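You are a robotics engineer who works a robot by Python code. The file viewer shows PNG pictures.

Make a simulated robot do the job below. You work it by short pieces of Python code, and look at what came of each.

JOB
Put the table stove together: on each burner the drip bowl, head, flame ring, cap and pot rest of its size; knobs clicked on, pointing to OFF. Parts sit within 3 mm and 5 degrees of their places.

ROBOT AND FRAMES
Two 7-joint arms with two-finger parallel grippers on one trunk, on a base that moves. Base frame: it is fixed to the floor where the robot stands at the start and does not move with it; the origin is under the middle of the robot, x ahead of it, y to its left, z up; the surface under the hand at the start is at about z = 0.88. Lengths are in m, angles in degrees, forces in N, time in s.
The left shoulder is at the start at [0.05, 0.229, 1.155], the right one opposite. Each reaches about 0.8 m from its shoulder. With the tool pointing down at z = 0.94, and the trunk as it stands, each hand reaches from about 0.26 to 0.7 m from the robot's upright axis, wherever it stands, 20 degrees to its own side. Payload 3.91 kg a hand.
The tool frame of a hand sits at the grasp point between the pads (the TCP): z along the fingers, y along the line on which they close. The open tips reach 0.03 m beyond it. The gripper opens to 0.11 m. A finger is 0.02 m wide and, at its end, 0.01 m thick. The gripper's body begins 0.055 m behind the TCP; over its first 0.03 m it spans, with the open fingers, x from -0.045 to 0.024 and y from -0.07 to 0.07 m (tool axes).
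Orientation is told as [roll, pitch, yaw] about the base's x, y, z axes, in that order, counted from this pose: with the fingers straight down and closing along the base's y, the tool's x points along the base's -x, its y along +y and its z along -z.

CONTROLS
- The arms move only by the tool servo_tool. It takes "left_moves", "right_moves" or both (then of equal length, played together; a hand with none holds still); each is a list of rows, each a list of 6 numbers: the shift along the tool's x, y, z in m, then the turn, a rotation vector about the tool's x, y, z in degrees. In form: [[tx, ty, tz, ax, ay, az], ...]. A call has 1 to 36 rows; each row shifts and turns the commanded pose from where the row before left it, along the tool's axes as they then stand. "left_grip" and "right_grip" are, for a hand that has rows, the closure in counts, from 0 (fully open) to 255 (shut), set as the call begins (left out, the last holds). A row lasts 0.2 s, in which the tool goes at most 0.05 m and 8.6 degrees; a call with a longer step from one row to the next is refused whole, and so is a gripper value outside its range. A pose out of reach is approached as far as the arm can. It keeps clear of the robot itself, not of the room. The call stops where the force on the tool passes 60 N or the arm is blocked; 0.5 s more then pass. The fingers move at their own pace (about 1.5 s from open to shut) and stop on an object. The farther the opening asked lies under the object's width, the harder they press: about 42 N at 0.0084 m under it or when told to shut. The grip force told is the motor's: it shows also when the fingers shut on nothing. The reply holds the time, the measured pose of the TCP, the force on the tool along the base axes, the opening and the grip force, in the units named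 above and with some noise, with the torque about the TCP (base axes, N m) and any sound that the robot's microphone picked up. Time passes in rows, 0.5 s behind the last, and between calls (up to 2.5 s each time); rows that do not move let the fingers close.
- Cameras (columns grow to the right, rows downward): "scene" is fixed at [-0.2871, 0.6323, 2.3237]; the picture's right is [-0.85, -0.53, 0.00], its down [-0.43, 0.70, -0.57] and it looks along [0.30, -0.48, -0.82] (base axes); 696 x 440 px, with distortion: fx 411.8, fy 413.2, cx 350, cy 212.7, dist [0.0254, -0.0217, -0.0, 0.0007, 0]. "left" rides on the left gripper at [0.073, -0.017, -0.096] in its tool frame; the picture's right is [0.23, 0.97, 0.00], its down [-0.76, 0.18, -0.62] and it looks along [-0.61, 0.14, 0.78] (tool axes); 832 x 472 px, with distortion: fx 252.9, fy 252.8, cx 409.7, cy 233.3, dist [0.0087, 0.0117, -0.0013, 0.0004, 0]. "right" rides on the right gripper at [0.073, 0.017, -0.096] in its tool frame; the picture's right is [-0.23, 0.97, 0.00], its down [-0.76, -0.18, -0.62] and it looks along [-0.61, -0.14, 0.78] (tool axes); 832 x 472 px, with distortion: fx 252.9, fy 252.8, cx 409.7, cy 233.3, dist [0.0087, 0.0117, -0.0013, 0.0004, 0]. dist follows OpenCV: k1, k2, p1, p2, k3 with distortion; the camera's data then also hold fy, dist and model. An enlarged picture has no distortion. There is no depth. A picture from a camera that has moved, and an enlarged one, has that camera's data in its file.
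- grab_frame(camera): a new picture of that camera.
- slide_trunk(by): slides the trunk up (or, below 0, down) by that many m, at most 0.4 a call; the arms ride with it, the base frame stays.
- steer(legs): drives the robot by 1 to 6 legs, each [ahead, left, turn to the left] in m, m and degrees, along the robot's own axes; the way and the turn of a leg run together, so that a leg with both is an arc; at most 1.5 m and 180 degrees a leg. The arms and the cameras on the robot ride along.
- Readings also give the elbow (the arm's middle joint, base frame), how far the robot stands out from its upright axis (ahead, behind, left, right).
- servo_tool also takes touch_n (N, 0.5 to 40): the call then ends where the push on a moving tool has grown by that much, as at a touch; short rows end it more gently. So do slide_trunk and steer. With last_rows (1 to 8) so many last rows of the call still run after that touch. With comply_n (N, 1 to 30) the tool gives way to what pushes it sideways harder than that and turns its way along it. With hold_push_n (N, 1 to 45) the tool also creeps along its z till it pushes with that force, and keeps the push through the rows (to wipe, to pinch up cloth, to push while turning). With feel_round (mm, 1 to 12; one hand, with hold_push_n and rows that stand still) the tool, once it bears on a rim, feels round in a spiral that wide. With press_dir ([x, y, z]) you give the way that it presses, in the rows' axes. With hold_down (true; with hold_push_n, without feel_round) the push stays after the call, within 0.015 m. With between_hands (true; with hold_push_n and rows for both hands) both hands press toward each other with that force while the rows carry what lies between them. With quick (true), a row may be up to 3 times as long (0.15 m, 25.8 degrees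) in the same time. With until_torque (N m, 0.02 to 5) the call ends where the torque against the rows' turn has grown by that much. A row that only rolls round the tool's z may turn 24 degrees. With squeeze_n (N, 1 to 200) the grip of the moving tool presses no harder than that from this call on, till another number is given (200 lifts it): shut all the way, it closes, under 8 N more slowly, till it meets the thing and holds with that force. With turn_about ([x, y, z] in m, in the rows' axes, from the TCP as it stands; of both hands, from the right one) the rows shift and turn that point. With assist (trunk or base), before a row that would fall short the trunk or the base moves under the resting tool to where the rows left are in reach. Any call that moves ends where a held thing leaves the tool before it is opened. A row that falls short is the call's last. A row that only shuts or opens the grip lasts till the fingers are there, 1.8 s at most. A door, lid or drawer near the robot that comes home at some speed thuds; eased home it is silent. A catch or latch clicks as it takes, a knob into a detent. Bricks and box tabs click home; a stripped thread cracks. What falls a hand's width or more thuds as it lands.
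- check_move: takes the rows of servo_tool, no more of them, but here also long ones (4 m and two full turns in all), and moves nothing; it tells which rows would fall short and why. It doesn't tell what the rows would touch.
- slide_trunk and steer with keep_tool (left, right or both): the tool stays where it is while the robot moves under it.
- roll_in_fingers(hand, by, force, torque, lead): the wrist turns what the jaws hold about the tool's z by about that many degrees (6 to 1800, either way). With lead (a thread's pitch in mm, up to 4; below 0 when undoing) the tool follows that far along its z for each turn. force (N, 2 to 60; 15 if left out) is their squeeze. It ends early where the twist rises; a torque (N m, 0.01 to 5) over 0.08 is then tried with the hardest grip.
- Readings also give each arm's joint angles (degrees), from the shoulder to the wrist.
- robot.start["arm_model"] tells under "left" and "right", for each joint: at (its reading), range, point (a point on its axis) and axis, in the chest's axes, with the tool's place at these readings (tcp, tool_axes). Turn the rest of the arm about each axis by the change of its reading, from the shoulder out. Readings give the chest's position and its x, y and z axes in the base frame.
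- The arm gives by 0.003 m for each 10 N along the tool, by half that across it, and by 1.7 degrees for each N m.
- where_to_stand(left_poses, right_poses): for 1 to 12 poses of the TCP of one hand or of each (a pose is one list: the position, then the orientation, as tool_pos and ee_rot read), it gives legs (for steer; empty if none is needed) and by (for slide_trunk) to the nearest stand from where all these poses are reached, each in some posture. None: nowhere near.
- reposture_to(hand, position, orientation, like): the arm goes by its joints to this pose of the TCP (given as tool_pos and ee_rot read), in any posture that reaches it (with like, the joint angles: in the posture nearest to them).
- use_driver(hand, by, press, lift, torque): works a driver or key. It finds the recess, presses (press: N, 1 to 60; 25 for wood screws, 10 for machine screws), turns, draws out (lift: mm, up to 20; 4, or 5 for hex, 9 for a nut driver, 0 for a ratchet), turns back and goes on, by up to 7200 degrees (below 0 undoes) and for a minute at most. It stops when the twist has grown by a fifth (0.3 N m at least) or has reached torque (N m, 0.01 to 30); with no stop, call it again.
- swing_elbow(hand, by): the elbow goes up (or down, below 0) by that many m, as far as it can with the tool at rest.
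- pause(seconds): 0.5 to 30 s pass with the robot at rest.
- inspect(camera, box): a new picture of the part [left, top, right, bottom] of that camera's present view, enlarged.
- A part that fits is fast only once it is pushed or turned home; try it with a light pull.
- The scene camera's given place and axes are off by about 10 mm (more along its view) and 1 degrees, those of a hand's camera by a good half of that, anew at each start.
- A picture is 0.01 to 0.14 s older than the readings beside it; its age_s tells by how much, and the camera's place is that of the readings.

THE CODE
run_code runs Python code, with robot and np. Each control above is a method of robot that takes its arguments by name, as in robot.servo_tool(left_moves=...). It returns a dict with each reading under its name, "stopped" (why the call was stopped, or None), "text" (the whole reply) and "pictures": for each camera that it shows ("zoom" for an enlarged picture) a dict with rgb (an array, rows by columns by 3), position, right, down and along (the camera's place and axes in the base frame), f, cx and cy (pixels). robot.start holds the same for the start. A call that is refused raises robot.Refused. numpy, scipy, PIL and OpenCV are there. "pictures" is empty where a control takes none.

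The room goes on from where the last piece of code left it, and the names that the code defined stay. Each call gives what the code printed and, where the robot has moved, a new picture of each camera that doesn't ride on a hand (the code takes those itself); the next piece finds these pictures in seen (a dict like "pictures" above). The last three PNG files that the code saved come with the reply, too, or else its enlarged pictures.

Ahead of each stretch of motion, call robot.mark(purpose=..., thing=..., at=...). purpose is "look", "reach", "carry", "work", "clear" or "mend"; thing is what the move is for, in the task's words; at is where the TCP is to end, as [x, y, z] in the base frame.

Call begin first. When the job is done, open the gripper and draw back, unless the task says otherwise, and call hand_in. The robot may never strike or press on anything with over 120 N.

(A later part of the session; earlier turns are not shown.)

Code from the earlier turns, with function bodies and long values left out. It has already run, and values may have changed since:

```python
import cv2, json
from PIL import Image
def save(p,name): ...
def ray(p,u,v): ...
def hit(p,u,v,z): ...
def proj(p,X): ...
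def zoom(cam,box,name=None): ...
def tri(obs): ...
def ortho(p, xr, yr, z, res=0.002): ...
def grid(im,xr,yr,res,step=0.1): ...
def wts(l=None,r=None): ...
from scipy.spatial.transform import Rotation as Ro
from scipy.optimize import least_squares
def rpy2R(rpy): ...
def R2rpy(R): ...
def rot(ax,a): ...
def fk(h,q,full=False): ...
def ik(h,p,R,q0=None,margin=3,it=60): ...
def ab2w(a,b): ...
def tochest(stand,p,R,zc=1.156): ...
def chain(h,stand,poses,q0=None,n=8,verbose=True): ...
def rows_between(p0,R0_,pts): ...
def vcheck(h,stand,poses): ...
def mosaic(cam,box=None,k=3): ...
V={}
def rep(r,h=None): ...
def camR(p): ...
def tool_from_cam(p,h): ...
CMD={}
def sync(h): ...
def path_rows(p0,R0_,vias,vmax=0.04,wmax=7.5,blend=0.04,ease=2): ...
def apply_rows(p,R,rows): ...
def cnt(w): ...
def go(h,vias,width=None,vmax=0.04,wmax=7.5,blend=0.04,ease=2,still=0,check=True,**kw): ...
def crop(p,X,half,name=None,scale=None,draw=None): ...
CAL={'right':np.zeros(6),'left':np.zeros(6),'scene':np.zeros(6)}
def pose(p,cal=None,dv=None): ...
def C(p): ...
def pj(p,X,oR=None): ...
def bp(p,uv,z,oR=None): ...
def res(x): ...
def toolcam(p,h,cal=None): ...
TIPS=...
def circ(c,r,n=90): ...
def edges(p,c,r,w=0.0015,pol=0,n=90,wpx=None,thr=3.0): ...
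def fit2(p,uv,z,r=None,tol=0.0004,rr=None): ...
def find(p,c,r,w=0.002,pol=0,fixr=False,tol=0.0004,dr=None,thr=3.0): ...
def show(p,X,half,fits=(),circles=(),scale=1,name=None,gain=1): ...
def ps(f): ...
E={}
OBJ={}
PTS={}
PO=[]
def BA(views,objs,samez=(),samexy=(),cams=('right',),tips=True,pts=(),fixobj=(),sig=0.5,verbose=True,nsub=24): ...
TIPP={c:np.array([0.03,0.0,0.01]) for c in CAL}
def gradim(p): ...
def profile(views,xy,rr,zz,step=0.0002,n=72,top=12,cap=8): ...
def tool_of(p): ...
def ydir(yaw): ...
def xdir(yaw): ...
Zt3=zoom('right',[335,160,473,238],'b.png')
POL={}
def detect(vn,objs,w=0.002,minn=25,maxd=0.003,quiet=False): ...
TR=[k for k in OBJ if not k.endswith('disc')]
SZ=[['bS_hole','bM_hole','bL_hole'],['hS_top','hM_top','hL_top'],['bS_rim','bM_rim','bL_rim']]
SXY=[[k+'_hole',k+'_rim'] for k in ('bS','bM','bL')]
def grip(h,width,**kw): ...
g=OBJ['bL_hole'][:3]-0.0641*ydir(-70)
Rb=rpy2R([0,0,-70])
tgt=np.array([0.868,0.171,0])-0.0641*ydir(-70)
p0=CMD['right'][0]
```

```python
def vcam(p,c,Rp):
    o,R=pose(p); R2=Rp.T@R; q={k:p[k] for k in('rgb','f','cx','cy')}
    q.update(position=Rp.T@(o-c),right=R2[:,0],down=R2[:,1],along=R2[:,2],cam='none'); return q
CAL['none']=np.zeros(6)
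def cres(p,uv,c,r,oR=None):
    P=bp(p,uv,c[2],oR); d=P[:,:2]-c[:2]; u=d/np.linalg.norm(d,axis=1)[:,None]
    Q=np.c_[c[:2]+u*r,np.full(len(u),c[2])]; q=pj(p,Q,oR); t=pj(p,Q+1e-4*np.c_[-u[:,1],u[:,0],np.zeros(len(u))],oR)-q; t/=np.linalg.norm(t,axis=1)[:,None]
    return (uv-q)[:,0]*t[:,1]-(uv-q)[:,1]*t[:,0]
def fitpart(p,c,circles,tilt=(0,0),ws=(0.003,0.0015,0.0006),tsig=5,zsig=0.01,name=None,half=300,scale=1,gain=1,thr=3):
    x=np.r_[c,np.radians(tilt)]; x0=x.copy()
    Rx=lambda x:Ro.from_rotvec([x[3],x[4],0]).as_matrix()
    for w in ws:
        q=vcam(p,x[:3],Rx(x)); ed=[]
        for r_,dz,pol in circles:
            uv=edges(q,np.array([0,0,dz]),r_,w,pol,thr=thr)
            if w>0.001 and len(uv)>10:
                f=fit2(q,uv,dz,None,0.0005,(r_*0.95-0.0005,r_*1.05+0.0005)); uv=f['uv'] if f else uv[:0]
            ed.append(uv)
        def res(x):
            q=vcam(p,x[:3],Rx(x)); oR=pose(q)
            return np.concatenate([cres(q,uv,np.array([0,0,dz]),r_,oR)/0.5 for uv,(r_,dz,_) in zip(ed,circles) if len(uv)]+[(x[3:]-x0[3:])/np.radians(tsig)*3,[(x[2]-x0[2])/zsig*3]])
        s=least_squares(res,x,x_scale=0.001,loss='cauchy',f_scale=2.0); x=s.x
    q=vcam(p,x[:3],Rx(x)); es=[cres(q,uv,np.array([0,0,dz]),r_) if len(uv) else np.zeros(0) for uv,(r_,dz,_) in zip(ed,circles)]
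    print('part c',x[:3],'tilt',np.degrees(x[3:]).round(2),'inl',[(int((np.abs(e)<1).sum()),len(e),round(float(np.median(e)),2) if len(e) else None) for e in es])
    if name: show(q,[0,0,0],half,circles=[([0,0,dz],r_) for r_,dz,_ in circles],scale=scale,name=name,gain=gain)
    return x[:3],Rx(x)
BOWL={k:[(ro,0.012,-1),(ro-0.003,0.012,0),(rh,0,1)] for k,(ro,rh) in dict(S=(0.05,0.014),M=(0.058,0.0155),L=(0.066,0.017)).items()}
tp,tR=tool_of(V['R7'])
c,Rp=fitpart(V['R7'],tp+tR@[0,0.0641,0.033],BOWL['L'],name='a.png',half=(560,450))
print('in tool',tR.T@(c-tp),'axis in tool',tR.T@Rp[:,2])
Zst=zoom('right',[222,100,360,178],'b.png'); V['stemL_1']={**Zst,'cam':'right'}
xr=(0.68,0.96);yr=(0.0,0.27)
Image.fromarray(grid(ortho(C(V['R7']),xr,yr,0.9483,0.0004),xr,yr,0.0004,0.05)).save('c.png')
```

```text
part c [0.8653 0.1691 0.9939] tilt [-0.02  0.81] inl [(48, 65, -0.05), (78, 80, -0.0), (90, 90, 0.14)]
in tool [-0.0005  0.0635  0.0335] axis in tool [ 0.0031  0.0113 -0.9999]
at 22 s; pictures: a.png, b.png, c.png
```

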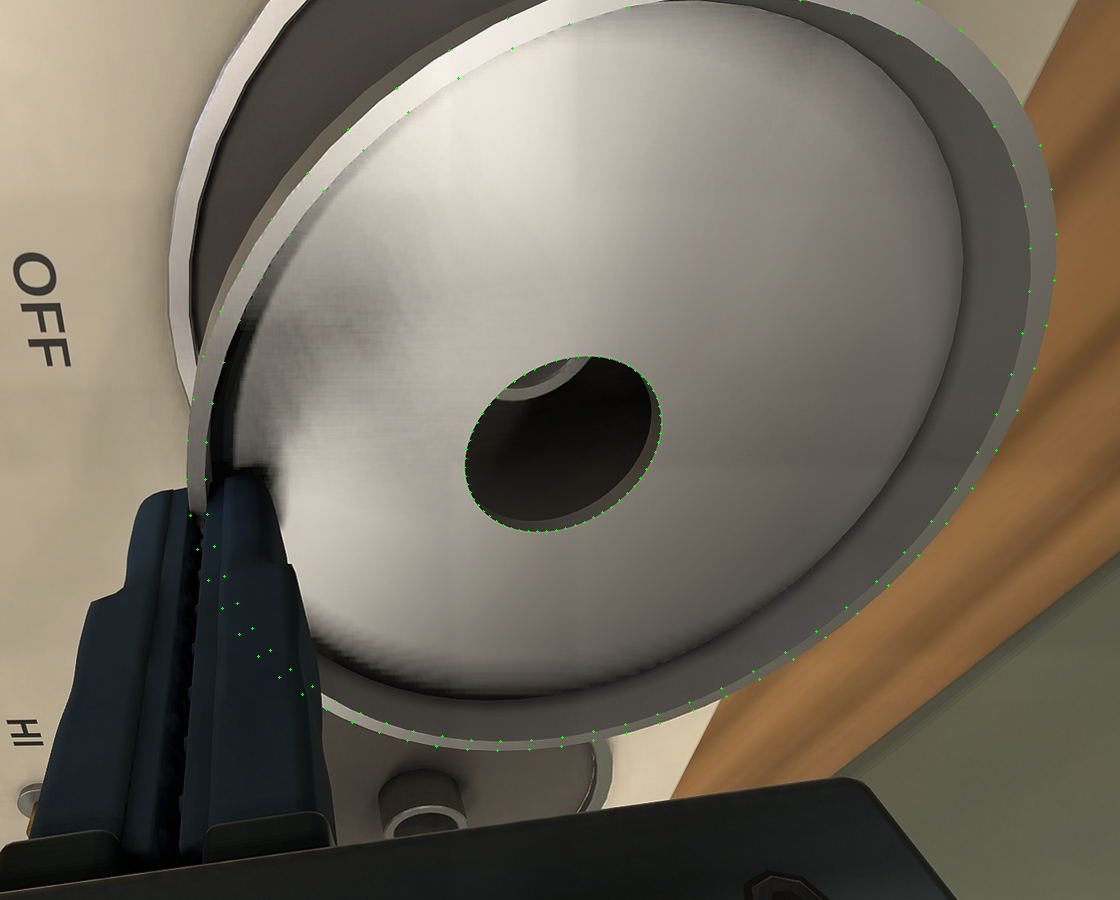

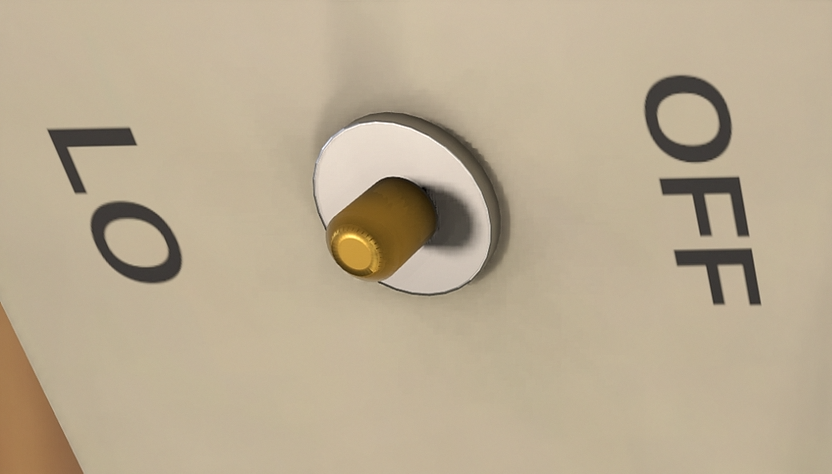

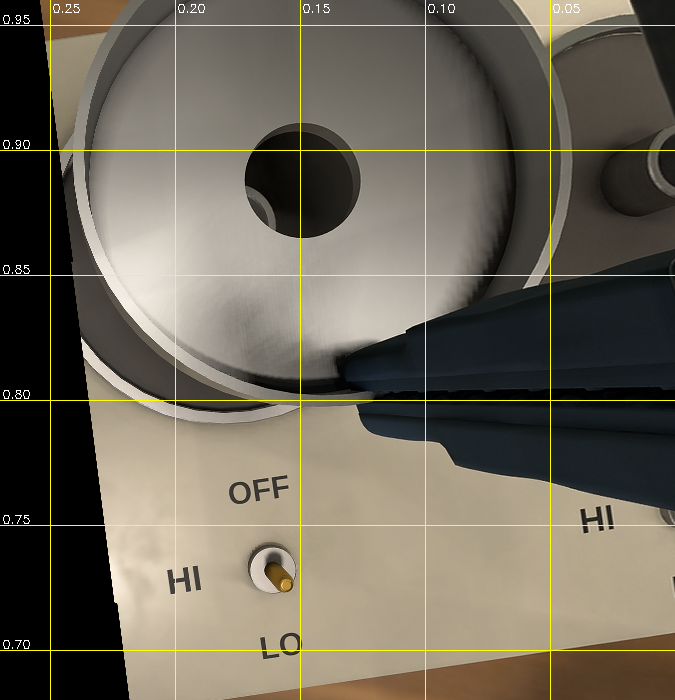

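```python
YAWS=np.radians(8.3); sx=np.array([np.cos(YAWS),np.sin(YAWS),0]); sy=np.array([-np.sin(YAWS),np.cos(YAWS),0])
def patch(p,c,hx,hy,res=0.0001,ax=None,ay=None):
    ax=sx if ax is None else ax; ay=sy if ay is None else ay
    a=np.arange(hx,-hx,-res); b=np.arange(hy,-hy,-res); B,A=np.meshgrid(b,a); X=c+A[...,None]*ax+B[...,None]*ay
    uv=pj(p,X.reshape(-1,3)).reshape(*A.shape,2).astype(np.float32)
    return cv2.remap(p['rgb'],uv[...,0],uv[...,1],cv2.INTER_LINEAR),X
def word(vn,k,ref_area=None):
    p=V[vn]; c=PTS[k].copy()
    for it,(hx,hy) in enumerate([(0.014,0.022),(0.009,0.016),(0.0075,0.015)]):
        im,X=patch(p,c,hx,hy,0.00015); g=im.astype(float).mean(2); bg=np.percentile(g,70); ink=np.percentile(g,2)
        if ink>0.7*bg or bg<60: return None
        m=(g<(bg+ink)/2).astype(np.uint8); n,lab,st,_=cv2.connectedComponentsWithStats(m)
        keep=[i for i in range(1,n) if st[i,0]>0 and st[i,1]>0 and st[i,0]+st[i,2]<m.shape[1] and st[i,1]+st[i,3]<m.shape[0] and st[i,4]>60 and 0.007<st[i,3]*0.00015<0.013]
        if not keep: return None
        mm=np.isin(lab,keep); P=X[mm]; a=P@sx; b=P@sy
        c=c+sx*((a.min()+a.max())/2-c@sx)+sy*((b.min()+b.max())/2-c@sy)
    wd=b.max()-b.min()
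    if abs(wd-WW[k[:2]])>0.0025: return None
    return pj(p,P.mean(0))[0],P.mean(0),wd
WW={'OF':0.0235,'HI':0.0128,'LO':0.0165}
zt=0.950
for k,xy in dict(OFF_L=(0.765,0.166),HI_L=(0.729,0.196),LO_L=(0.703,0.157),OFF_M=(0.790,0.001),HI_M=(0.754,0.031),LO_M=(0.728,-0.008),OFF_R=(0.813,-0.153),HI_R=(0.777,-0.123),LO_R=(0.751,-0.162)).items(): PTS[k]=np.r_[xy,zt]
WORDS=list(PTS)
def words(vn,quiet=False):
    global PO
    PO=[o for o in PO if not(o[1]==vn and o[0] in WORDS)]; s_=''
    for k in WORDS:
        try: w=word(vn,k)
        except Exception as ex: w=None
        if w is not None: PO.append((k,vn,w[0])); s_+=' %s %s'%(k,((w[1]-PTS[k])[:2]*1000).round(1))
    if not quiet: print(vn,s_)
for vn in ['R0','R3','R7','L0']: words(vn)
```

```text
R0  OFF_M [0.6 4.6] HI_M [0.8 3.4] LO_M [0.5 3.7] OFF_R [0. 5.] HI_R [0.4 3.6] LO_R [0.1 3.9]
R3  OFF_L [2.4 1. ] HI_L [ 2.7 -0.2] LO_L [2.2 0.2] OFF_M [1.3 1.9] HI_M [1.5 0.7] LO_M [1.2 1. ] OFF_R [0.8 1.5] HI_R [1.  0.5]
R7  OFF_L [-0.1  1.7] HI_L [0.  0.7] LO_L [-0.4  1. ] HI_M [-0.9  2.2] LO_M [-1.2  2.7]
L0  LO_R [ 10.2 -11.9]
at 22 s; pictures: none, as the robot has not moved
```

```python
SZ2=SZ+[WORDS]
BA(['R0','R1','R2','R3','R4','R5','R7'],TR,samez=SZ2,samexy=SXY,pts=[k for k in WORDS])
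zt=PTS['OFF_L'][2]
xr=(0.68,1.02);yr=(-0.24,0.27)
Image.fromarray(grid(ortho(C(V['R3']),xr,yr,zt,0.0005),xr,yr,0.0005,0.05)).save('a.png')
```

```text
right dt mm [ 6.09 -4.26  2.29] dr [-0.44   0.562 -0.008] tip [0.0284 0.0007 0.0099] sd [0.18 1.57 1.99] [0.05 0.06 0.06] [2.52 0.13 0.09]
  R0 [-0.   0.1  0. ] [ 0.02  0.   -0.  ]
  R1 [-1.1  0.3 -0.6] [ 0.04  0.08 -0.09]
  R2 [ 0.6 -0.1  0.3] [ 0.04 -0.01 -0.02]
  R3 [ 0.3 -0.9  0.4] [0.1  0.28 0.09]
  R4 [-1.2 -0.  -0. ] [-0.07  0.09 -0.17]
  R5 [ 0.2  0.  -0.3] [-0.06  0.05  0.16]
  R7 [0.9 0.4 0.2] [-0.05 -0.05 -0.03]
  bS_hole [0.6301 0.5038 0.8882 0.0139]
  bM_hole [0.7852 0.5517 0.8882 0.0154]
  bL_hole [0.9311 0.4843 0.8882 0.017 ]
  bS_rim [0.6301 0.5038 0.9003 0.05  ]
  bM_rim [0.7852 0.5517 0.9003 0.058 ]
  bL_rim [0.9311 0.4843 0.9003 0.066 ]
  hS_top [0.6304 0.4171 0.9145 0.007 ]
  hM_top [0.9142 0.3805 0.9146 0.0104]
  hL_top [0.8425 0.3999 0.9145 0.0139]
  OFF_L [0.7662 0.1683 0.951 ]
  HI_L [0.7305 0.1971 0.951 ]
  LO_L [0.7042 0.1587 0.951 ]
  OFF_M [0.7897 0.0052 0.951 ]
  HI_M [0.7541 0.034  0.951 ]
  LO_M [ 0.7278 -0.0045  0.951 ]
  OFF_R [ 0.8118 -0.1481  0.951 ]
  HI_R [ 0.7763 -0.1195  0.951 ]
  LO_R [ 0.7501 -0.158   0.951 ]
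cost 31.8 worst [('bL_rim', 'R5', np.float64(0.4)), ('bM_rim', 'R5', np.float64(0.3)), ('OFF_L', 'R3', np.float64(0.3)), ('LO_M', 'R7', np.float64(0.3)), ('bL_rim', 'R4', np.float64(0.3))]
at 22 s; pictures: a.png
```

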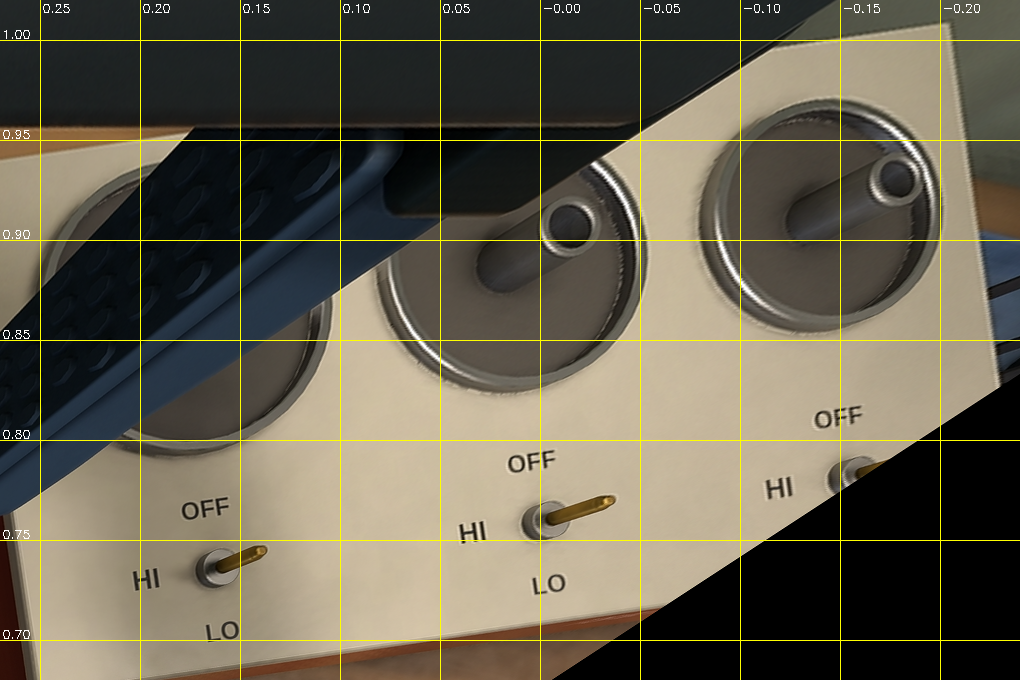

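```python
for vn in ['R7','R3']:
    for z in (0.953,0.954,0.955):
        f=find(V[vn],np.array([0.864,0.182,z]),0.0715,0.003,0,dr=0.0015,tol=0.0003); print(vn,z,ps(f))
print('M'); profile(['R3','R7'],(0.8875,0.0185),(0.006,0.02),(0.945,0.975),top=6,cap=20)
print('L'); profile(['R3','R7'],(0.864,0.182),(0.06,0.08),(0.945,0.96),top=6,cap=20)
show(V['R7'],[0.864,0.182,0.953],(450,330),circles=[([0.864,0.182,0.954],0.0715),([0.864,0.182,0.954],0.0675),([0.864,0.182,0.969],0.0155)],name='a.png',gain=1.2)
show(V['R3'],[0.8875,0.0185,0.953],(150,100),scale=3,circles=[([0.8875,0.0185,0.954],0.0635),([0.8875,0.0185,0.951],0.014),([0.8875,0.0185,0.969],0.014)],name='b.png',gain=1.2);
```

```text
R7 0.953 c [0.8643 0.1814 0.953 ] r 0.0720 n 18 rms 0.09
R7 0.954 c [0.864  0.1816 0.954 ] r 0.0716 n 18 rms 0.09
R7 0.955 c [0.8636 0.1819 0.955 ] r 0.0711 n 18 rms 0.08
R3 0.953 c [0.8657 0.1793 0.953 ] r 0.0719 n 40 rms 0.13
R3 0.954 c [0.8646 0.1807 0.954 ] r 0.0716 n 39 rms 0.12
R3 0.955 c [0.8635 0.1821 0.955 ] r 0.0713 n 41 rms 0.13
M
[((10.6), (966.4), (14.6)), ((13.0), (965.2), (10.2)), ((6.6), (962.8), (8.7)), ((12.2), (974.4), (6.9)), ((9.2), (973.2), (6.8)), ((11.4), (974.6), (6.8))]
L
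[((67.2), (954.2), (6.0)), ((71.4), (954.8), (5.1)), ((67.2), (951.4), (4.2)), ((67.4), (957.6), (4.1)), ((67.2), (945.0), (3.9)), ((67.2), (949.6), (3.7))]
at 22 s; pictures: a.png, b.png
```

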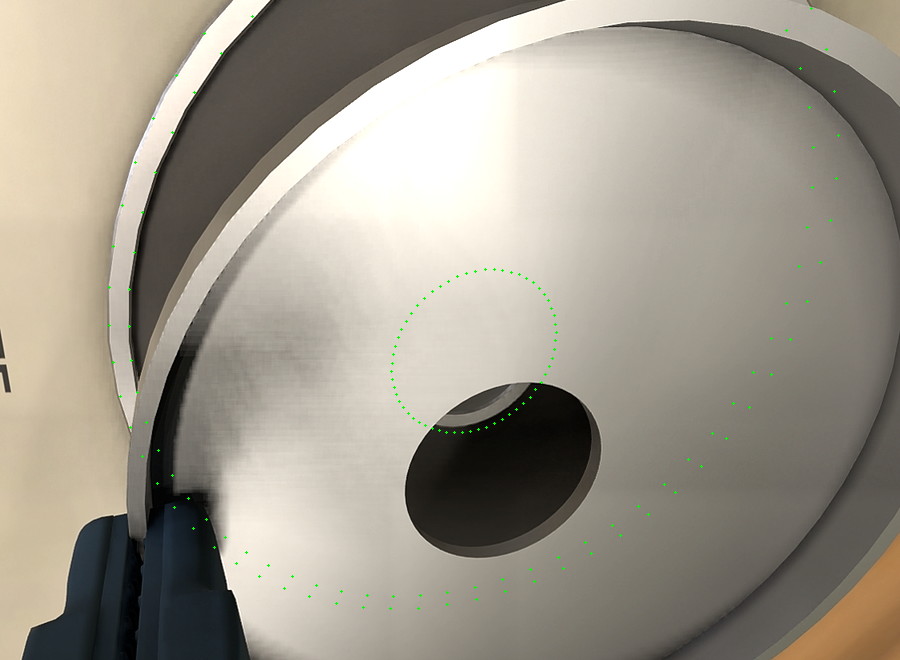

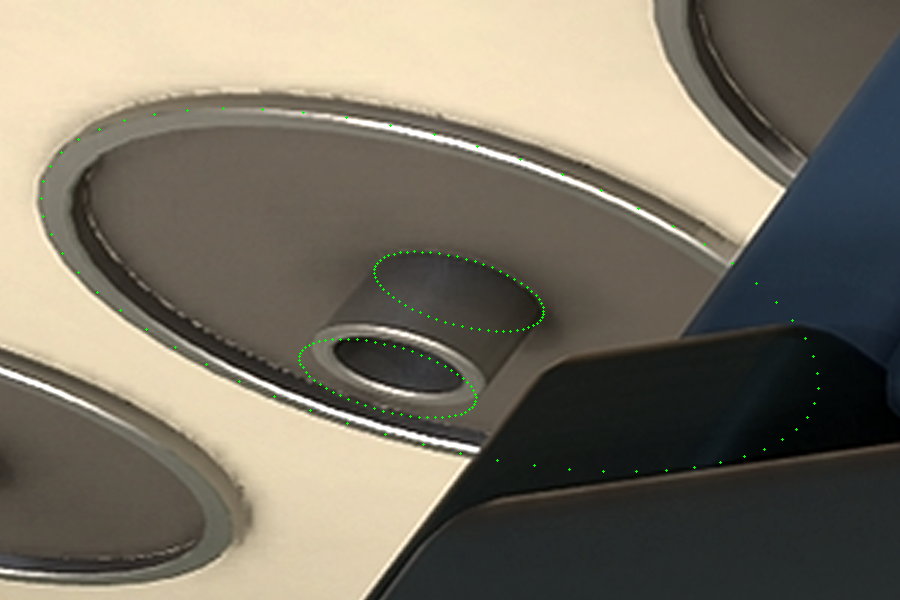

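```python
BUR={'L':np.array([0.8638,0.1818]),'M':np.array([0.8875,0.0185]),'R':np.array([0.9096,-0.1349])}
def inhand(p,c,Rp):
    tp,tR=tool_of(p); return tR.T@(c-tp),tR.T@Rp[:,2]
def place_pose(ih,c,yaw):
    R=rpy2R([0,0,yaw]); a=R@ih[1]; v=np.cross(a,[0,0,1.]); R=Ro.from_rotvec(v/(np.linalg.norm(v)+1e-12)*np.arcsin(np.linalg.norm(v))).as_matrix()@R
    return np.array(c)-R@ih[0],R
tp,tR=tool_of(V['R7']); c,Rp=fitpart(V['R7'],tp+tR@[0,0.0635,0.0335],BOWL['L']); IH=inhand(V['R7'],c,Rp); print(IH)
CMD['right']=(tp,tR)
r=go('right',[place_pose(IH,[*BUR['L'],0.9735],-70)],vmax=0.015)
V['R8']=mosaic('right',[130,0,760,300],3); words('R8')
OBJ['wL']=np.r_[BUR['L'],0.9547,0.0714]
def locate(vn,objs=(),usewords=True,sp=0.001,sr=0.2):
    p=V[vn]; ob=[(k,E[(k,vn)]['uv']) for k in objs if E.get((k,vn)) is not None]; po=[o for o in PO if o[1]==vn] if usewords else []
    def res(dv):
        oR=pose(p,None,dv)
        return np.concatenate([cres(p,uv,OBJ[k][:3],OBJ[k][3],oR)/(1.0*np.sqrt(max(1,len(uv)/20))) for k,uv in ob]+[(pj(p,PTS[k],oR)[0]-uv)/0.7 for k,_,uv in po]+[dv[:3]/sp,dv[3:]/np.radians(sr)])
    s=least_squares(res,np.zeros(6),x_scale=0.001,loss='soft_l1',f_scale=2.0); p['dv']=s.x
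    t,R=tool_of(p); print(vn,'dv',(s.x[:3]*1000).round(1),np.degrees(s.x[3:]).round(2),'cost %.1f'%s.cost,'n',len(ob),len(po),'tcp',t,R2rpy(R).round(2))
    CMD[p['cam']]=(t,R)
locate('R8')
tp,tR=tool_of(V['R8']); c,Rp=fitpart(V['R8'],tp+tR@IH[0],BOWL['L'])
print(ps(find(V['R8'],np.r_[BUR['L'],0.9665],0.012,0.002,0,dr=0.001)))
show(V['R8'],c,(450,330),circles=[([*BUR['L'],0.9547],0.0715),([*BUR['L'],0.9665],0.015),([*BUR['L'],0.9665],0.012)],name='a.png',gain=1.2);
```

```text
part c [0.8663 0.1693 0.9943] tilt [-0.09  0.76] inl [(48, 65, -0.03), (78, 80, -0.01), (90, 90, 0.16)]
(array([-0.0006,  0.0635,  0.0335]), array([ 0.0034,  0.0114, -0.9999]))
right pos [0.8043, 0.1606, 1.0066] rot [0.9, 0.3, -70.2] F [-0.5, 0.5, -0.9] T [-0.03, 0.06, -0.01] w 0.001 gf 41.8 q [92.6, 125.7, -82.9, 109.5, -88.7, 98.5, -48.6]
{'stopped': None, 'time_s': 23.3, "right joints allow a turn about the tool's z of": [220.0, -120.0], 'robot x, y, heading': [0.188, 0.1317, 77.6], 'chest position': [0.1872, 0.1278, 1.1537], 'stops so far': 1}
rows 4 cmd [0.8036 0.1604 1.0062] [  0.65   0.19 -70.  ] cam-tcp [0.8043 0.1595 1.0078] [  0.92   0.09 -70.17]
R8  OFF_L [-0.  -1.1] HI_L [-0.4 -0.9] LO_L [-0.7 -1.4]
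R8 dv [-0.3  0.2 -1.2] [ 0.1  -0.08 -0.07] cost 1.1 n 0 3 tcp [0.8039 0.1598 1.0065] [  1.03   0.16 -70.24]
part c [0.8644 0.1811 0.9742] tilt [ 0.04 -0.39] inl [(34, 54, -0.11), (78, 79, 0.05), (79, 87, 0.15)]
c [0.8647 0.1811 0.9665] r 0.0126 n 79 rms 0.02
at 23 s; pictures: scene, a.png
```

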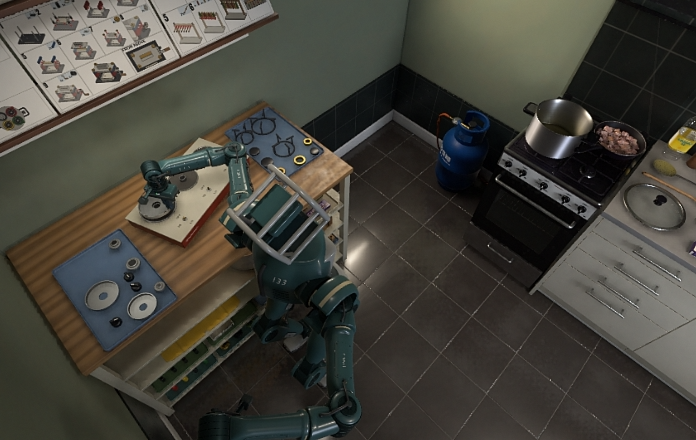

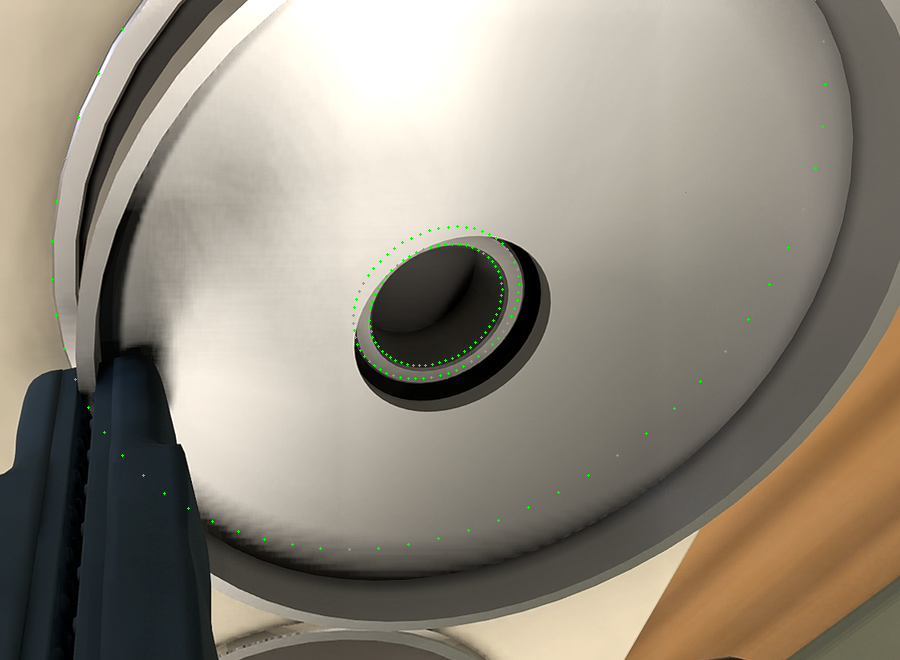

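```python
p0,Rn=CMD['right']
r=go('right',[(p0+[-0.0003,0.0004,-0.0225],Rn)],vmax=0.005,ease=1,touch_n=4)
V['R9']=mosaic('right',[130,0,760,300],3); words('R9'); locate('R9')
tp,tR=tool_of(V['R9']); c,Rp=fitpart(V['R9'],tp+tR@IH[0],BOWL['L'])
show(V['R9'],c,(520,400),name='a.png',scale=0.8);
```

```text
right pos [0.8038, 0.1623, 0.9882] rot [0.9, 0.3, -70.2] F [0.5, 0.3, 0.0] T [0.04, 0.06, 0.03] w 0.001 gf 42.5 q [92.2, 126.1, -86.4, 110.1, -89.7, 94.8, -48.5]
{'stopped': "stopped in row 6 (right hand): the force on the tool changed by as much as was asked; the commanded pose now lies on the row's line, as far along as the tool got", 'time_s': 25.2, "right joints allow a turn about the tool's z of": [220.0, -120.0], 'robot x, y, heading': [0.188, 0.1317, 77.6], 'chest position': [0.187, 0.1276, 1.1538], 'stops so far': 1, 'stopped in row 6 (right hand)': "the force on the tool changed by as much as was asked; the commanded pose now lies on the row's line, as far along as the tool got"}
rows 6 cmd [0.8038 0.162  0.9881] [  0.93   0.26 -70.15] cam-tcp [0.8039 0.1617 0.988 ] [  0.93   0.26 -70.15]
R9  OFF_L [ 0.5 -0.4] HI_L [ 0.3 -0.3] LO_L [ 0.1 -0.4]
R9 dv [-0.6  0.1 -0.6] [0.   0.   0.03] cost 0.7 n 0 3 tcp [0.8033 0.1618 0.9874] [  0.93   0.26 -70.12]
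part c [0.8637 0.1832 0.955 ] tilt [ 0.13 -0.28] inl [(30, 34, 0.09), (78, 80, 0.05), (57, 58, 0.05)]
at 25 s; pictures: scene, a.png
```

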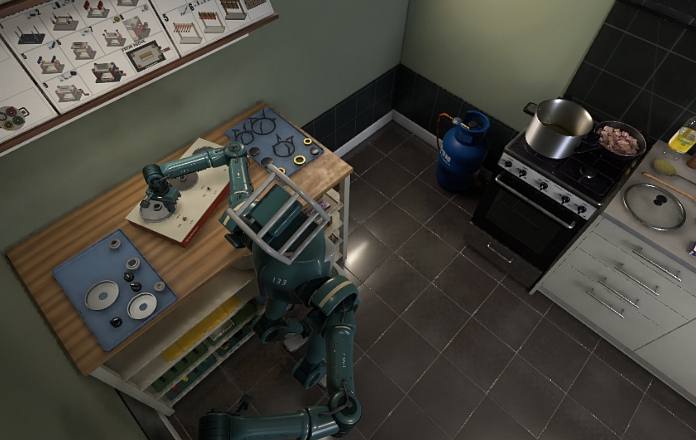

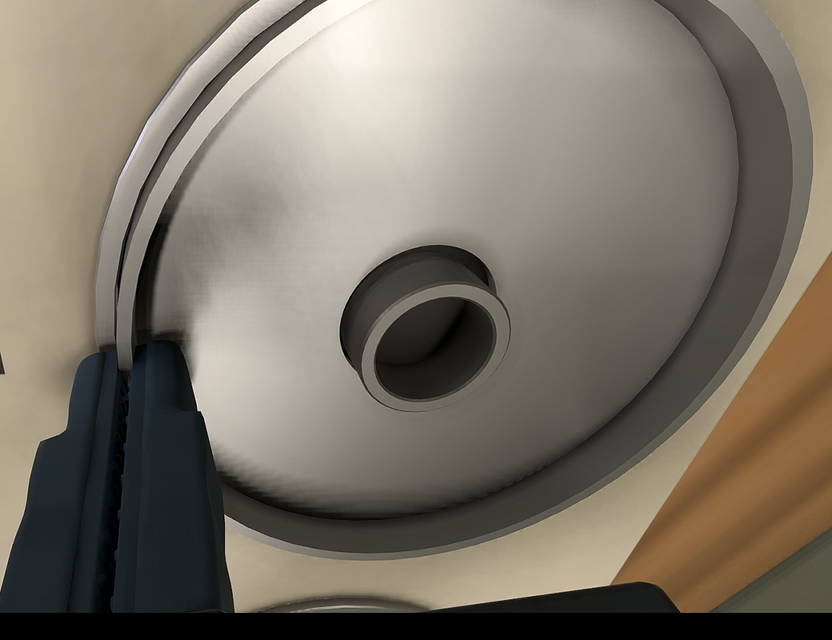

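```python
BUR['L']=np.array([0.8641,0.1816])
def arc(p0,p1,zt,up=0.035,down=0.035):
    """via points for a lift, traverse and descent"""
    p0=np.array(p0,float);p1=np.array(p1,float); d=p1-p0; d[2]=0; L=np.linalg.norm(d); u=d/L; k=min(0.06,L/3)
    a=p0+[0,0,up]; b=p0+u*k; b[2]=max(zt,a[2]); e=p1+[0,0,down]; c=p1-u*k; c[2]=max(zt,e[2])
    return [a,b,c,e,p1]
def arc_vias(h,p1,R1,zt,up=0.035,down=0.035):
    p0,R0_=CMD[h]; R1=rpy2R(R1) if np.ndim(R1)==1 else R1
    P=arc(p0,p1,zt,up,down); rv=Ro.from_matrix(R1@R0_.T).as_rotvec()
    L=np.r_[0,np.cumsum([np.linalg.norm(P[i+1]-P[i]) for i in range(3)])]; fr=np.r_[L/L[-1],1]
    return [(p,Ro.from_rotvec(rv*f).as_matrix()@R0_) for p,f in zip(P,fr)]
robot.mark(purpose='clear',thing='large drip bowl',at=(CMD['right'][0]+[0,0,0.035]).tolist())
r=grip('right',0.022)
g=OBJ['bM_hole'][:3]-0.056*ydir(-70); g[2]=0.9215
robot.mark(purpose='reach',thing='medium drip bowl',at=g.tolist())
p0=CMD['right'][0]
r=go('right',[(p0+[0,0,0.035],[0,0,-70]),(p0+[-0.01,0.07,0.05],[0,0,-70]),(g+[0.015,-0.08,0.075],[0,0,-70]),(g+[0,0,0.04],[0,0,-70]),(g,[0,0,-70])],vmax=0.035,blend=0.02,ease=3)
V['R10']=mosaic('right',[200,0,720,300],3); detect('R10',['bM_hole','bM_rim']); locate('R10',['bM_hole','bM_rim'])
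save(dict(rgb=cv2.resize(V['R10']['rgb'],None,fx=0.5,fy=0.5,interpolation=cv2.INTER_AREA)),'a.png')
```

```text
right pos [0.8038, 0.1623, 0.9881] rot [0.9, 0.4, -70.2] F [-0.6, 0.3, -0.5] T [-0.02, 0.0, -0.01] w 0.0224 gf 0.0 q [92.3, 126.1, -86.4, 110.0, -89.7, 94.8, -48.5]
{'stopped': None, 'time_s': 25.7, "right joints allow a turn about the tool's z of": [220.0, -120.0], 'robot x, y, heading': [0.188, 0.1317, 77.6], 'chest position': [0.1871, 0.1276, 1.1538], 'stops so far': 1}
right pos [0.7323, 0.531, 0.9203] rot [0.1, 0.0, -70.1] F [0.8, 0.5, -0.5] T [0.01, 0.01, -0.03] w 0.0224 gf 0.0 q [77.0, 60.9, -78.4, 73.8, -96.0, 88.5, -20.2]
{'stopped': None, 'time_s': 29.3, "right joints allow a turn about the tool's z of": [190.0, -150.0], 'robot x, y, heading': [0.188, 0.1317, 77.6], 'chest position': [0.1871, 0.1277, 1.1539], 'stops so far': 1}
rows 16 cmd [0.7326 0.5326 0.9215] [  0.   0. -70.] cam-tcp [0.7332 0.5293 0.92  ] [  0.08  -0.14 -70.01]
R10 bM_hole d mm [ 0.9 -1. ] dr 0.1 90
R10 bM_rim d mm [ 1. -1.] dr 0.3 81
R10 dv [-0.6  0.8 -0.5] [-0.02  0.04  0.01] cost 2.0 n 2 0 tcp [0.7325 0.5301 0.9195] [  0.04  -0.15 -70.01]
at 29 s; pictures: scene, a.png
```

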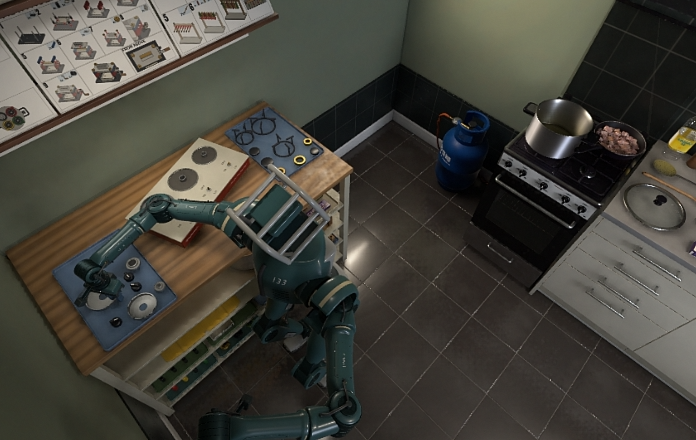

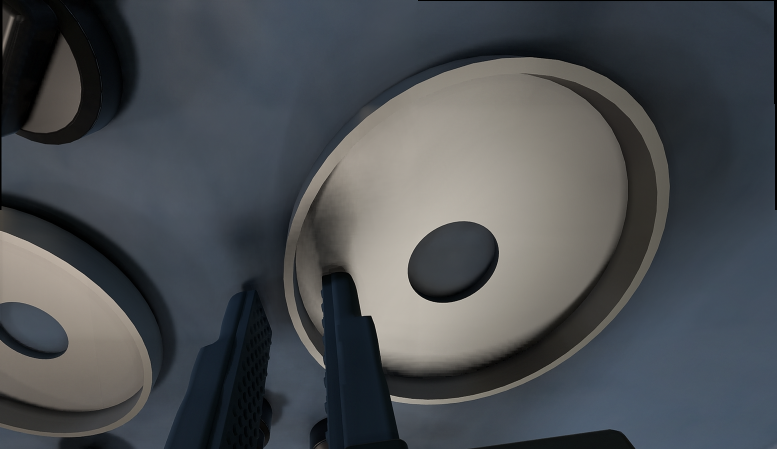

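```python
r=grip('right',0)
V['R11']=mosaic('right',[330,60,720,300],3)
tp,tR=tool_of(V['R11']); c,Rp=fitpart(V['R11'],tp+tR@[0,0.056,0.0315],BOWL['M']); IH=inhand(V['R11'],c,Rp); print(IH)
assert abs(IH[0][1]-0.056)<0.002 and r['right_gripper_force']>20
IH=(IH[0]+[0,0,0.0005],IH[1])
tgt,Rt=place_pose(IH,[*BUR['M'],0.978],-70)
robot.mark(purpose='carry',thing='medium drip bowl',at=(tgt-[0,0,0.024]).tolist())
p0,R0_=CMD['right']
r=go('right',[(p0+[0,0,0.05],R0_),(p0+[0.02,-0.12,0.125],Rt),(tgt+[-0.01,0.08,0.04],Rt),(tgt+[0,0,0.03],Rt),(tgt,Rt)],vmax=0.04,blend=0.025,ease=3)
V['R12']=mosaic('right',[130,0,760,300],3); words('R12'); locate('R12')
tp,tR=tool_of(V['R12']); c,Rp=fitpart(V['R12'],tp+tR@IH[0],BOWL['M']); IH=inhand(V['R12'],c,Rp); print(IH)
print('tube',ps(find(V['R12'],np.r_[BUR['M'],0.967],0.011,0.002,0,dr=0.001)))
print('ring',ps(find(V['R12'],np.r_[BUR['M'],0.9547],0.0635,0.002,0,dr=0.0005)))
show(V['R12'],c,(520,380),circles=[([*BUR['M'],0.9547],0.0635),([*BUR['M'],0.967],0.014),([*BUR['M'],0.967],0.011)],name='a.png',gain=1.2,scale=0.8);
```

```text
right pos [0.7329, 0.5308, 0.9214] rot [0.1, 0.0, -70.1] F [0.6, 0.6, 0.4] T [-0.02, -0.01, -0.01] w 0.0032 gf 41.7 q [77.1, 60.9, -78.4, 73.8, -96.1, 88.6, -20.1]
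{'stopped': None, 'time_s': 30.1, "right joints allow a turn about the tool's z of": [190.0, -150.0], 'robot x, y, heading': [0.188, 0.1317, 77.6], 'chest position': [0.187, 0.1276, 1.1539], 'stops so far': 1}
part c [0.7841 0.5504 0.89  ] tilt [0.15 0.01] inl [(64, 68, -0.09), (64, 66, 0.06), (90, 90, 0.14)]
(array([0.0008, 0.0557, 0.0322]), array([-0.0027,  0.0012, -1.    ]))
right pos [0.8387, -0.0003, 1.0119] rot [-0.1, -0.3, -70.0] F [0.7, 0.1, -0.4] T [-0.02, 0.04, 0.0] w 0.0028 gf 41.8 q [83.5, 141.8, -81.8, 96.0, -84.8, 93.8, -77.9]
{'stopped': None, 'time_s': 34.4, "right joints allow a turn about the tool's z of": [250.0, -90.0], 'robot x, y, heading': [0.188, 0.1317, 77.6], 'chest position': [0.1871, 0.1284, 1.1522], 'stops so far': 1}
rows 19 cmd [ 0.8354 -0.0013  1.0106] [  0.07  -0.15 -70.  ] cam-tcp [ 0.8369 -0.0003  1.013 ] [  0.07  -0.41 -70.07]
R12  OFF_M [-0.8  0.1] HI_M [-1.   0.3] LO_M [-1.1  0.2] HI_R [-1.1 -0.2]
R12 dv [ 0.4 -0.3 -0.6] [-0.04 -0.06  0.08] cost 0.6 n 0 4 tcp [ 0.8376 -0.0006  1.0125] [  0.11  -0.46 -69.98]
part c [0.8898 0.0189 0.9801] tilt [-0.35  0.05] inl [(32, 47, -0.23), (78, 80, 0.08), (85, 88, 0.1)]
(array([0.0007, 0.0557, 0.0324]), array([-0.0026,  0.0048, -1.    ]))
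tube c [0.8868 0.0193 0.967 ] r 0.0109 n 50 rms 0.16
ring c [0.8874 0.0187 0.9547] r 0.0633 n 37 rms 0.09
at 34 s; pictures: scene, a.png
```

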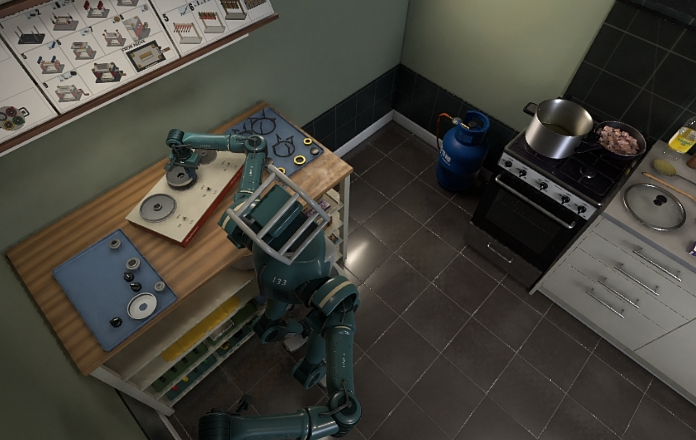

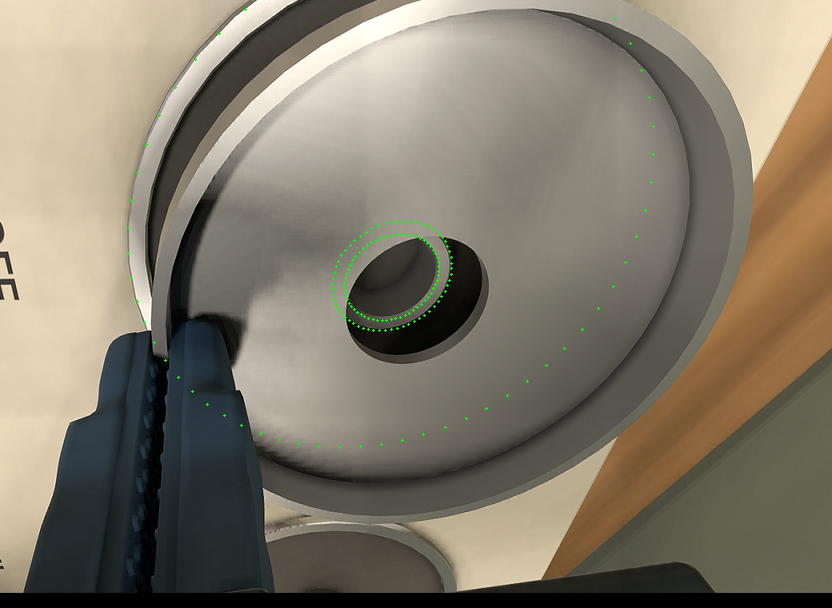

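```python
BUR['M']=np.array([0.8874,0.0186])
a=place_pose(IH,[*BUR['M'],0.9735],-70); b=place_pose(IH,[*BUR['M'],0.952],-70)
r=go('right',[a,b],vmax=0.005,ease=1,blend=0.002,touch_n=4)
V['R13']=mosaic('right',[130,0,720,300],3); words('R13'); locate('R13')
tp,tR=tool_of(V['R13']); c,Rp=fitpart(V['R13'],tp+tR@IH[0],BOWL['M'])
show(V['R13'],c,(480,360),name='a.png',scale=0.7);
```

```text
right pos [0.836, -0.0009, 0.9874] rot [0.3, 0.2, -69.9] F [1.1, 0.6, 1.2] T [-0.06, -0.04, 0.03] w 0.0028 gf 41.7 q [85.2, 142.5, -86.1, 97.1, -86.0, 90.1, -77.9]
{'stopped': "stopped in row 7 (right hand): the force on the tool changed by as much as was asked; the commanded pose now lies on the row's line, as far along as the tool got", 'time_s': 36.4, "right joints allow a turn about the tool's z of": [250.0, -90.0], 'robot x, y, heading': [0.188, 0.1317, 77.6], 'chest position': [0.187, 0.1285, 1.1521], 'stops so far': 1, 'stopped in row 7 (right hand)': "the force on the tool changed by as much as was asked; the commanded pose now lies on the row's line, as far along as the tool got"}
rows 7 cmd [ 0.8354 -0.0018  0.9871] [  0.4    0.16 -70.01] cam-tcp [ 0.8347 -0.0027  0.9868] [  0.4    0.16 -70.01]
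R13  OFF_M [-0.2 -1.8] HI_M [-0.3 -1.9] LO_M [-0.3 -2. ]
R13 dv [0.2 1.5 0.1] [ 0.11 -0.05 -0.05] cost 1.4 n 0 3 tcp [ 0.8349 -0.001   0.9867] [  0.48   0.24 -70.06]
part c [0.8872 0.0189 0.9549] tilt [ 0.43 -0.15] inl [(33, 41, -0.04), (78, 79, 0.09), (54, 59, 0.02)]
at 36 s; pictures: scene, a.png
```

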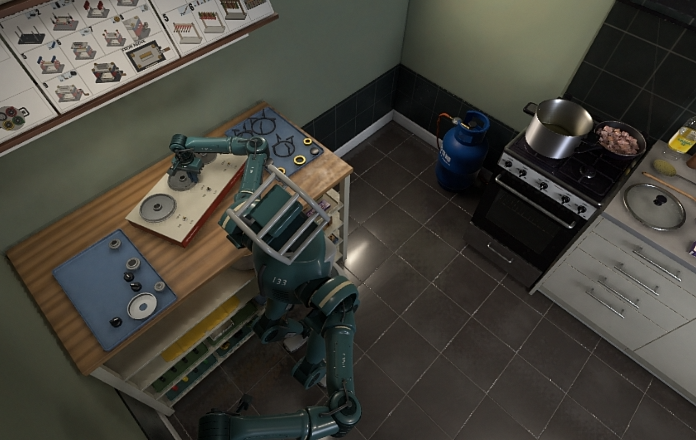

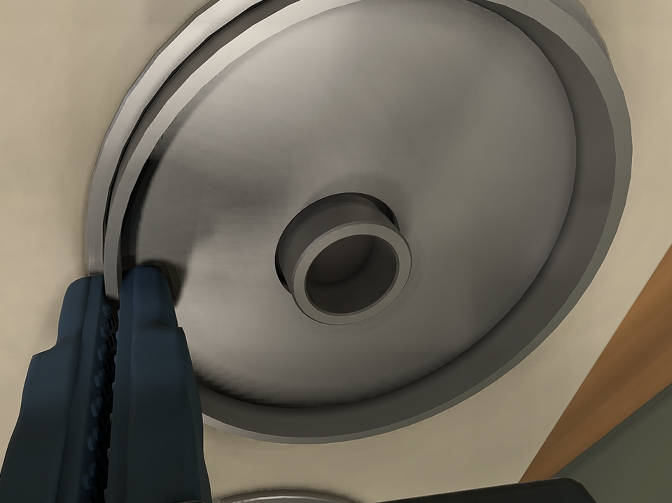

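```python
g=OBJ['bS_hole'][:3]+0.048*ydir(-50); g[2]=0.9225
tR_=np.r_[BUR['R']+0.048*ydir(-50)[:2],0.986]
c_=robot.check_move(right_moves=rows_between(*CMD['right'],[(CMD['right'][0]+[0,0,0.05],R0_),(g+[0,0,0.1],rpy2R([0,0,-50])),(g,rpy2R([0,0,-50])),(g+[0,0,0.12],rpy2R([0,0,-50])),(tR_+[0,0,0.05],rpy2R([0,0,-50])),(tR_,rpy2R([0,0,-50]))])); print(c_['text'])
assert 'every row' in c_['text']
robot.mark(purpose='clear',thing='medium drip bowl',at=(CMD['right'][0]+[0,0,0.035]).tolist())
r=grip('right',0.022)
robot.mark(purpose='reach',thing='small drip bowl',at=g.tolist())
p0=CMD['right'][0]
r=go('right',[(p0+[0,0,0.035],[0,0,-70]),(p0+[-0.02,0.07,0.055],[0,0,-68]),(g+[0.03,-0.09,0.085],[0,0,-52]),(g+[0,0,0.04],[0,0,-50]),(g,[0,0,-50])],vmax=0.04,blend=0.02,ease=3)
V['R14']=mosaic('right',[100,20,600,330],3); detect('R14',['bS_hole','bS_rim']); locate('R14',['bS_hole','bS_rim'])
save(dict(rgb=cv2.resize(V['R14']['rgb'],None,fx=0.5,fy=0.5,interpolation=cv2.INTER_AREA)),'a.png')
```

```text
every row is in reach
right pos [0.836, -0.0009, 0.9874] rot [0.3, 0.2, -69.9] F [0.1, 0.7, 0.4] T [0.06, 0.0, -0.02] w 0.0223 gf 0.0 q [85.2, 142.5, -86.1, 97.1, -86.0, 90.1, -77.8]
{'stopped': None, 'time_s': 37.0, "right joints allow a turn about the tool's z of": [250.0, -90.0], 'robot x, y, heading': [0.188, 0.1317, 77.6], 'chest position': [0.187, 0.1284, 1.1522], 'stops so far': 1}
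right pos [0.6662, 0.5341, 0.9224] rot [-0.5, 0.2, -49.9] F [-0.1, 0.5, 0.4] T [-0.02, 0.03, 0.01] w 0.0223 gf 0.0 q [70.3, 58.6, -68.7, 84.5, -100.0, 93.2, -28.8]
{'stopped': None, 'time_s': 41.4, "right joints allow a turn about the tool's z of": [200.0, -140.0], 'robot x, y, heading': [0.188, 0.1317, 77.6], 'chest position': [0.1873, 0.129, 1.154], 'stops so far': 1}
rows 20 cmd [0.6668 0.5347 0.9225] [  0.   0. -50.] cam-tcp [0.6648 0.534  0.9237] [ -0.37   0.14 -50.01]
R14 bS_hole d mm [-0.5 -1.4] dr 0.1 87
R14 bS_rim d mm [-0.5 -1.5] dr 0.4 77
R14 dv [ 0.4  0.6 -0.8] [ 0.05 -0.01  0.02] cost 1.2 n 2 0 tcp [0.6652 0.5347 0.9229] [ -0.34   0.17 -49.98]
at 41 s; pictures: scene, a.png
```

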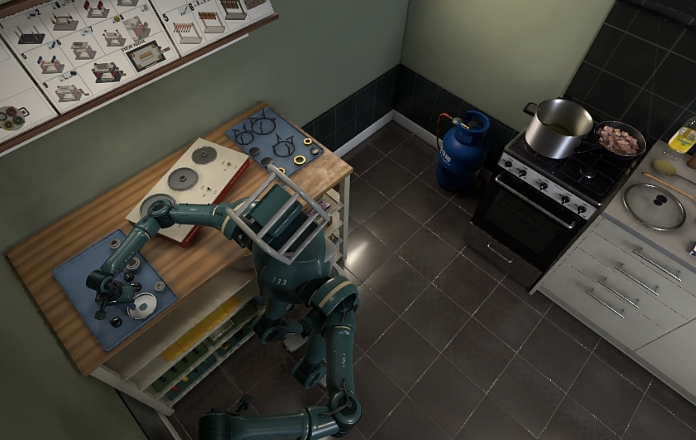

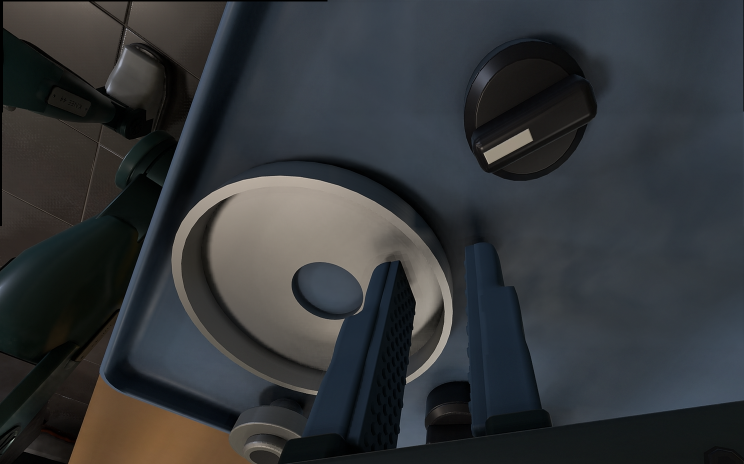

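```python
r=grip('right',0)
V['R15']=mosaic('right',[170,60,480,300],3)
tp,tR=tool_of(V['R15']); c,Rp=fitpart(V['R15'],tp+tR@[0,-0.048,0.0345],BOWL['S']); IH=inhand(V['R15'],c,Rp); print(IH)
assert abs(IH[0][1]+0.048)<0.002 and r['right_gripper_force']>20
tgt,Rt=place_pose(IH,[*BUR['R'],0.978],-50)
robot.mark(purpose='carry',thing='small drip bowl',at=(tgt-[0,0,0.024]).tolist())
p0,R0_=CMD['right']
r=go('right',[(p0+[0,0,0.055],R0_),(p0+[0.05,-0.12,0.125],Rt),(tgt+[-0.035,0.08,0.04],Rt),(tgt+[0,0,0.03],Rt),(tgt,Rt)],vmax=0.04,blend=0.025,ease=3)
V['R16']=mosaic('right',[0,0,600,320],3); words('R16'); locate('R16')
tp,tR=tool_of(V['R16']); c,Rp=fitpart(V['R16'],tp+tR@IH[0],BOWL['S']); IH=inhand(V['R16'],c,Rp); print(IH)
print('tube',ps(find(V['R16'],np.r_[BUR['R'],0.967],0.0095,0.002,0,dr=0.001)))
print('ring',ps(find(V['R16'],np.r_[BUR['R'],0.9547],0.0555,0.002,0,dr=0.0005)))
show(V['R16'],c,(600,400),circles=[([*BUR['R'],0.9547],0.0555),([*BUR['R'],0.967],0.0125),([*BUR['R'],0.967],0.0095)],name='a.png',gain=1.2,scale=0.8);
```

```text
right pos [0.6663, 0.5339, 0.9224] rot [-0.4, 0.2, -49.9] F [0.9, 0.1, -0.5] T [-0.01, -0.06, -0.01] w 0.0024 gf 42.0 q [70.3, 58.6, -68.7, 84.6, -100.0, 93.2, -28.8]
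{'stopped': None, 'time_s': 42.2, "right joints allow a turn about the tool's z of": [200.0, -140.0], 'robot x, y, heading': [0.188, 0.1317, 77.6], 'chest position': [0.1874, 0.1289, 1.154], 'stops so far': 1}
part c [0.6286 0.5026 0.8892] tilt [-0.04  0.01] inl [(63, 63, -0.06), (61, 64, 0.04), (90, 90, 0.14)]
(array([-0.0007, -0.0477,  0.0348]), array([ 0.0032, -0.005 , -1.    ]))
right pos [0.9457, -0.1021, 1.0138] rot [-0.3, -0.1, -49.9] F [0.0, -0.6, -1.0] T [0.03, -0.05, 0.03] w 0.0024 gf 42.1 q [79.5, 124.5, -82.4, 47.0, -85.2, 93.5, -129.6]
{'stopped': None, 'time_s': 47.3, "right joints allow a turn about the tool's z of": [300.0, -40.0], 'robot x, y, heading': [0.188, 0.1317, 77.6], 'chest position': [0.1874, 0.1289, 1.1537], 'stops so far': 1}
rows 23 cmd [ 0.9459 -0.1037  1.0126] [ -0.29   0.18 -50.  ] cam-tcp [ 0.946  -0.1026  1.0135] [ -0.34  -0.12 -49.99]
R16  OFF_R [-0.9 -1.8] HI_R [-1.4 -1.4] LO_R [-1.7 -1.7]
R16 dv [-0.6  0.4 -1.6] [ 0.04 -0.05  0.1 ] cost 2.7 n 0 3 tcp [ 0.9456 -0.102   1.0119] [ -0.27  -0.12 -49.88]
part c [ 0.9094 -0.1334  0.9773] tilt [-0.22 -0.17] inl [(45, 47, -0.09), (58, 62, 0.03), (90, 90, 0.1)]
(array([-0.0006, -0.0478,  0.0348]), array([ 0.0028, -0.0044, -1.    ]))
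tube c [ 0.9093 -0.1335  0.967 ] r 0.0092 n 57 rms 0.17
ring c [ 0.9096 -0.133   0.9547] r 0.0550 n 33 rms 0.17
at 47 s; pictures: scene, a.png
```

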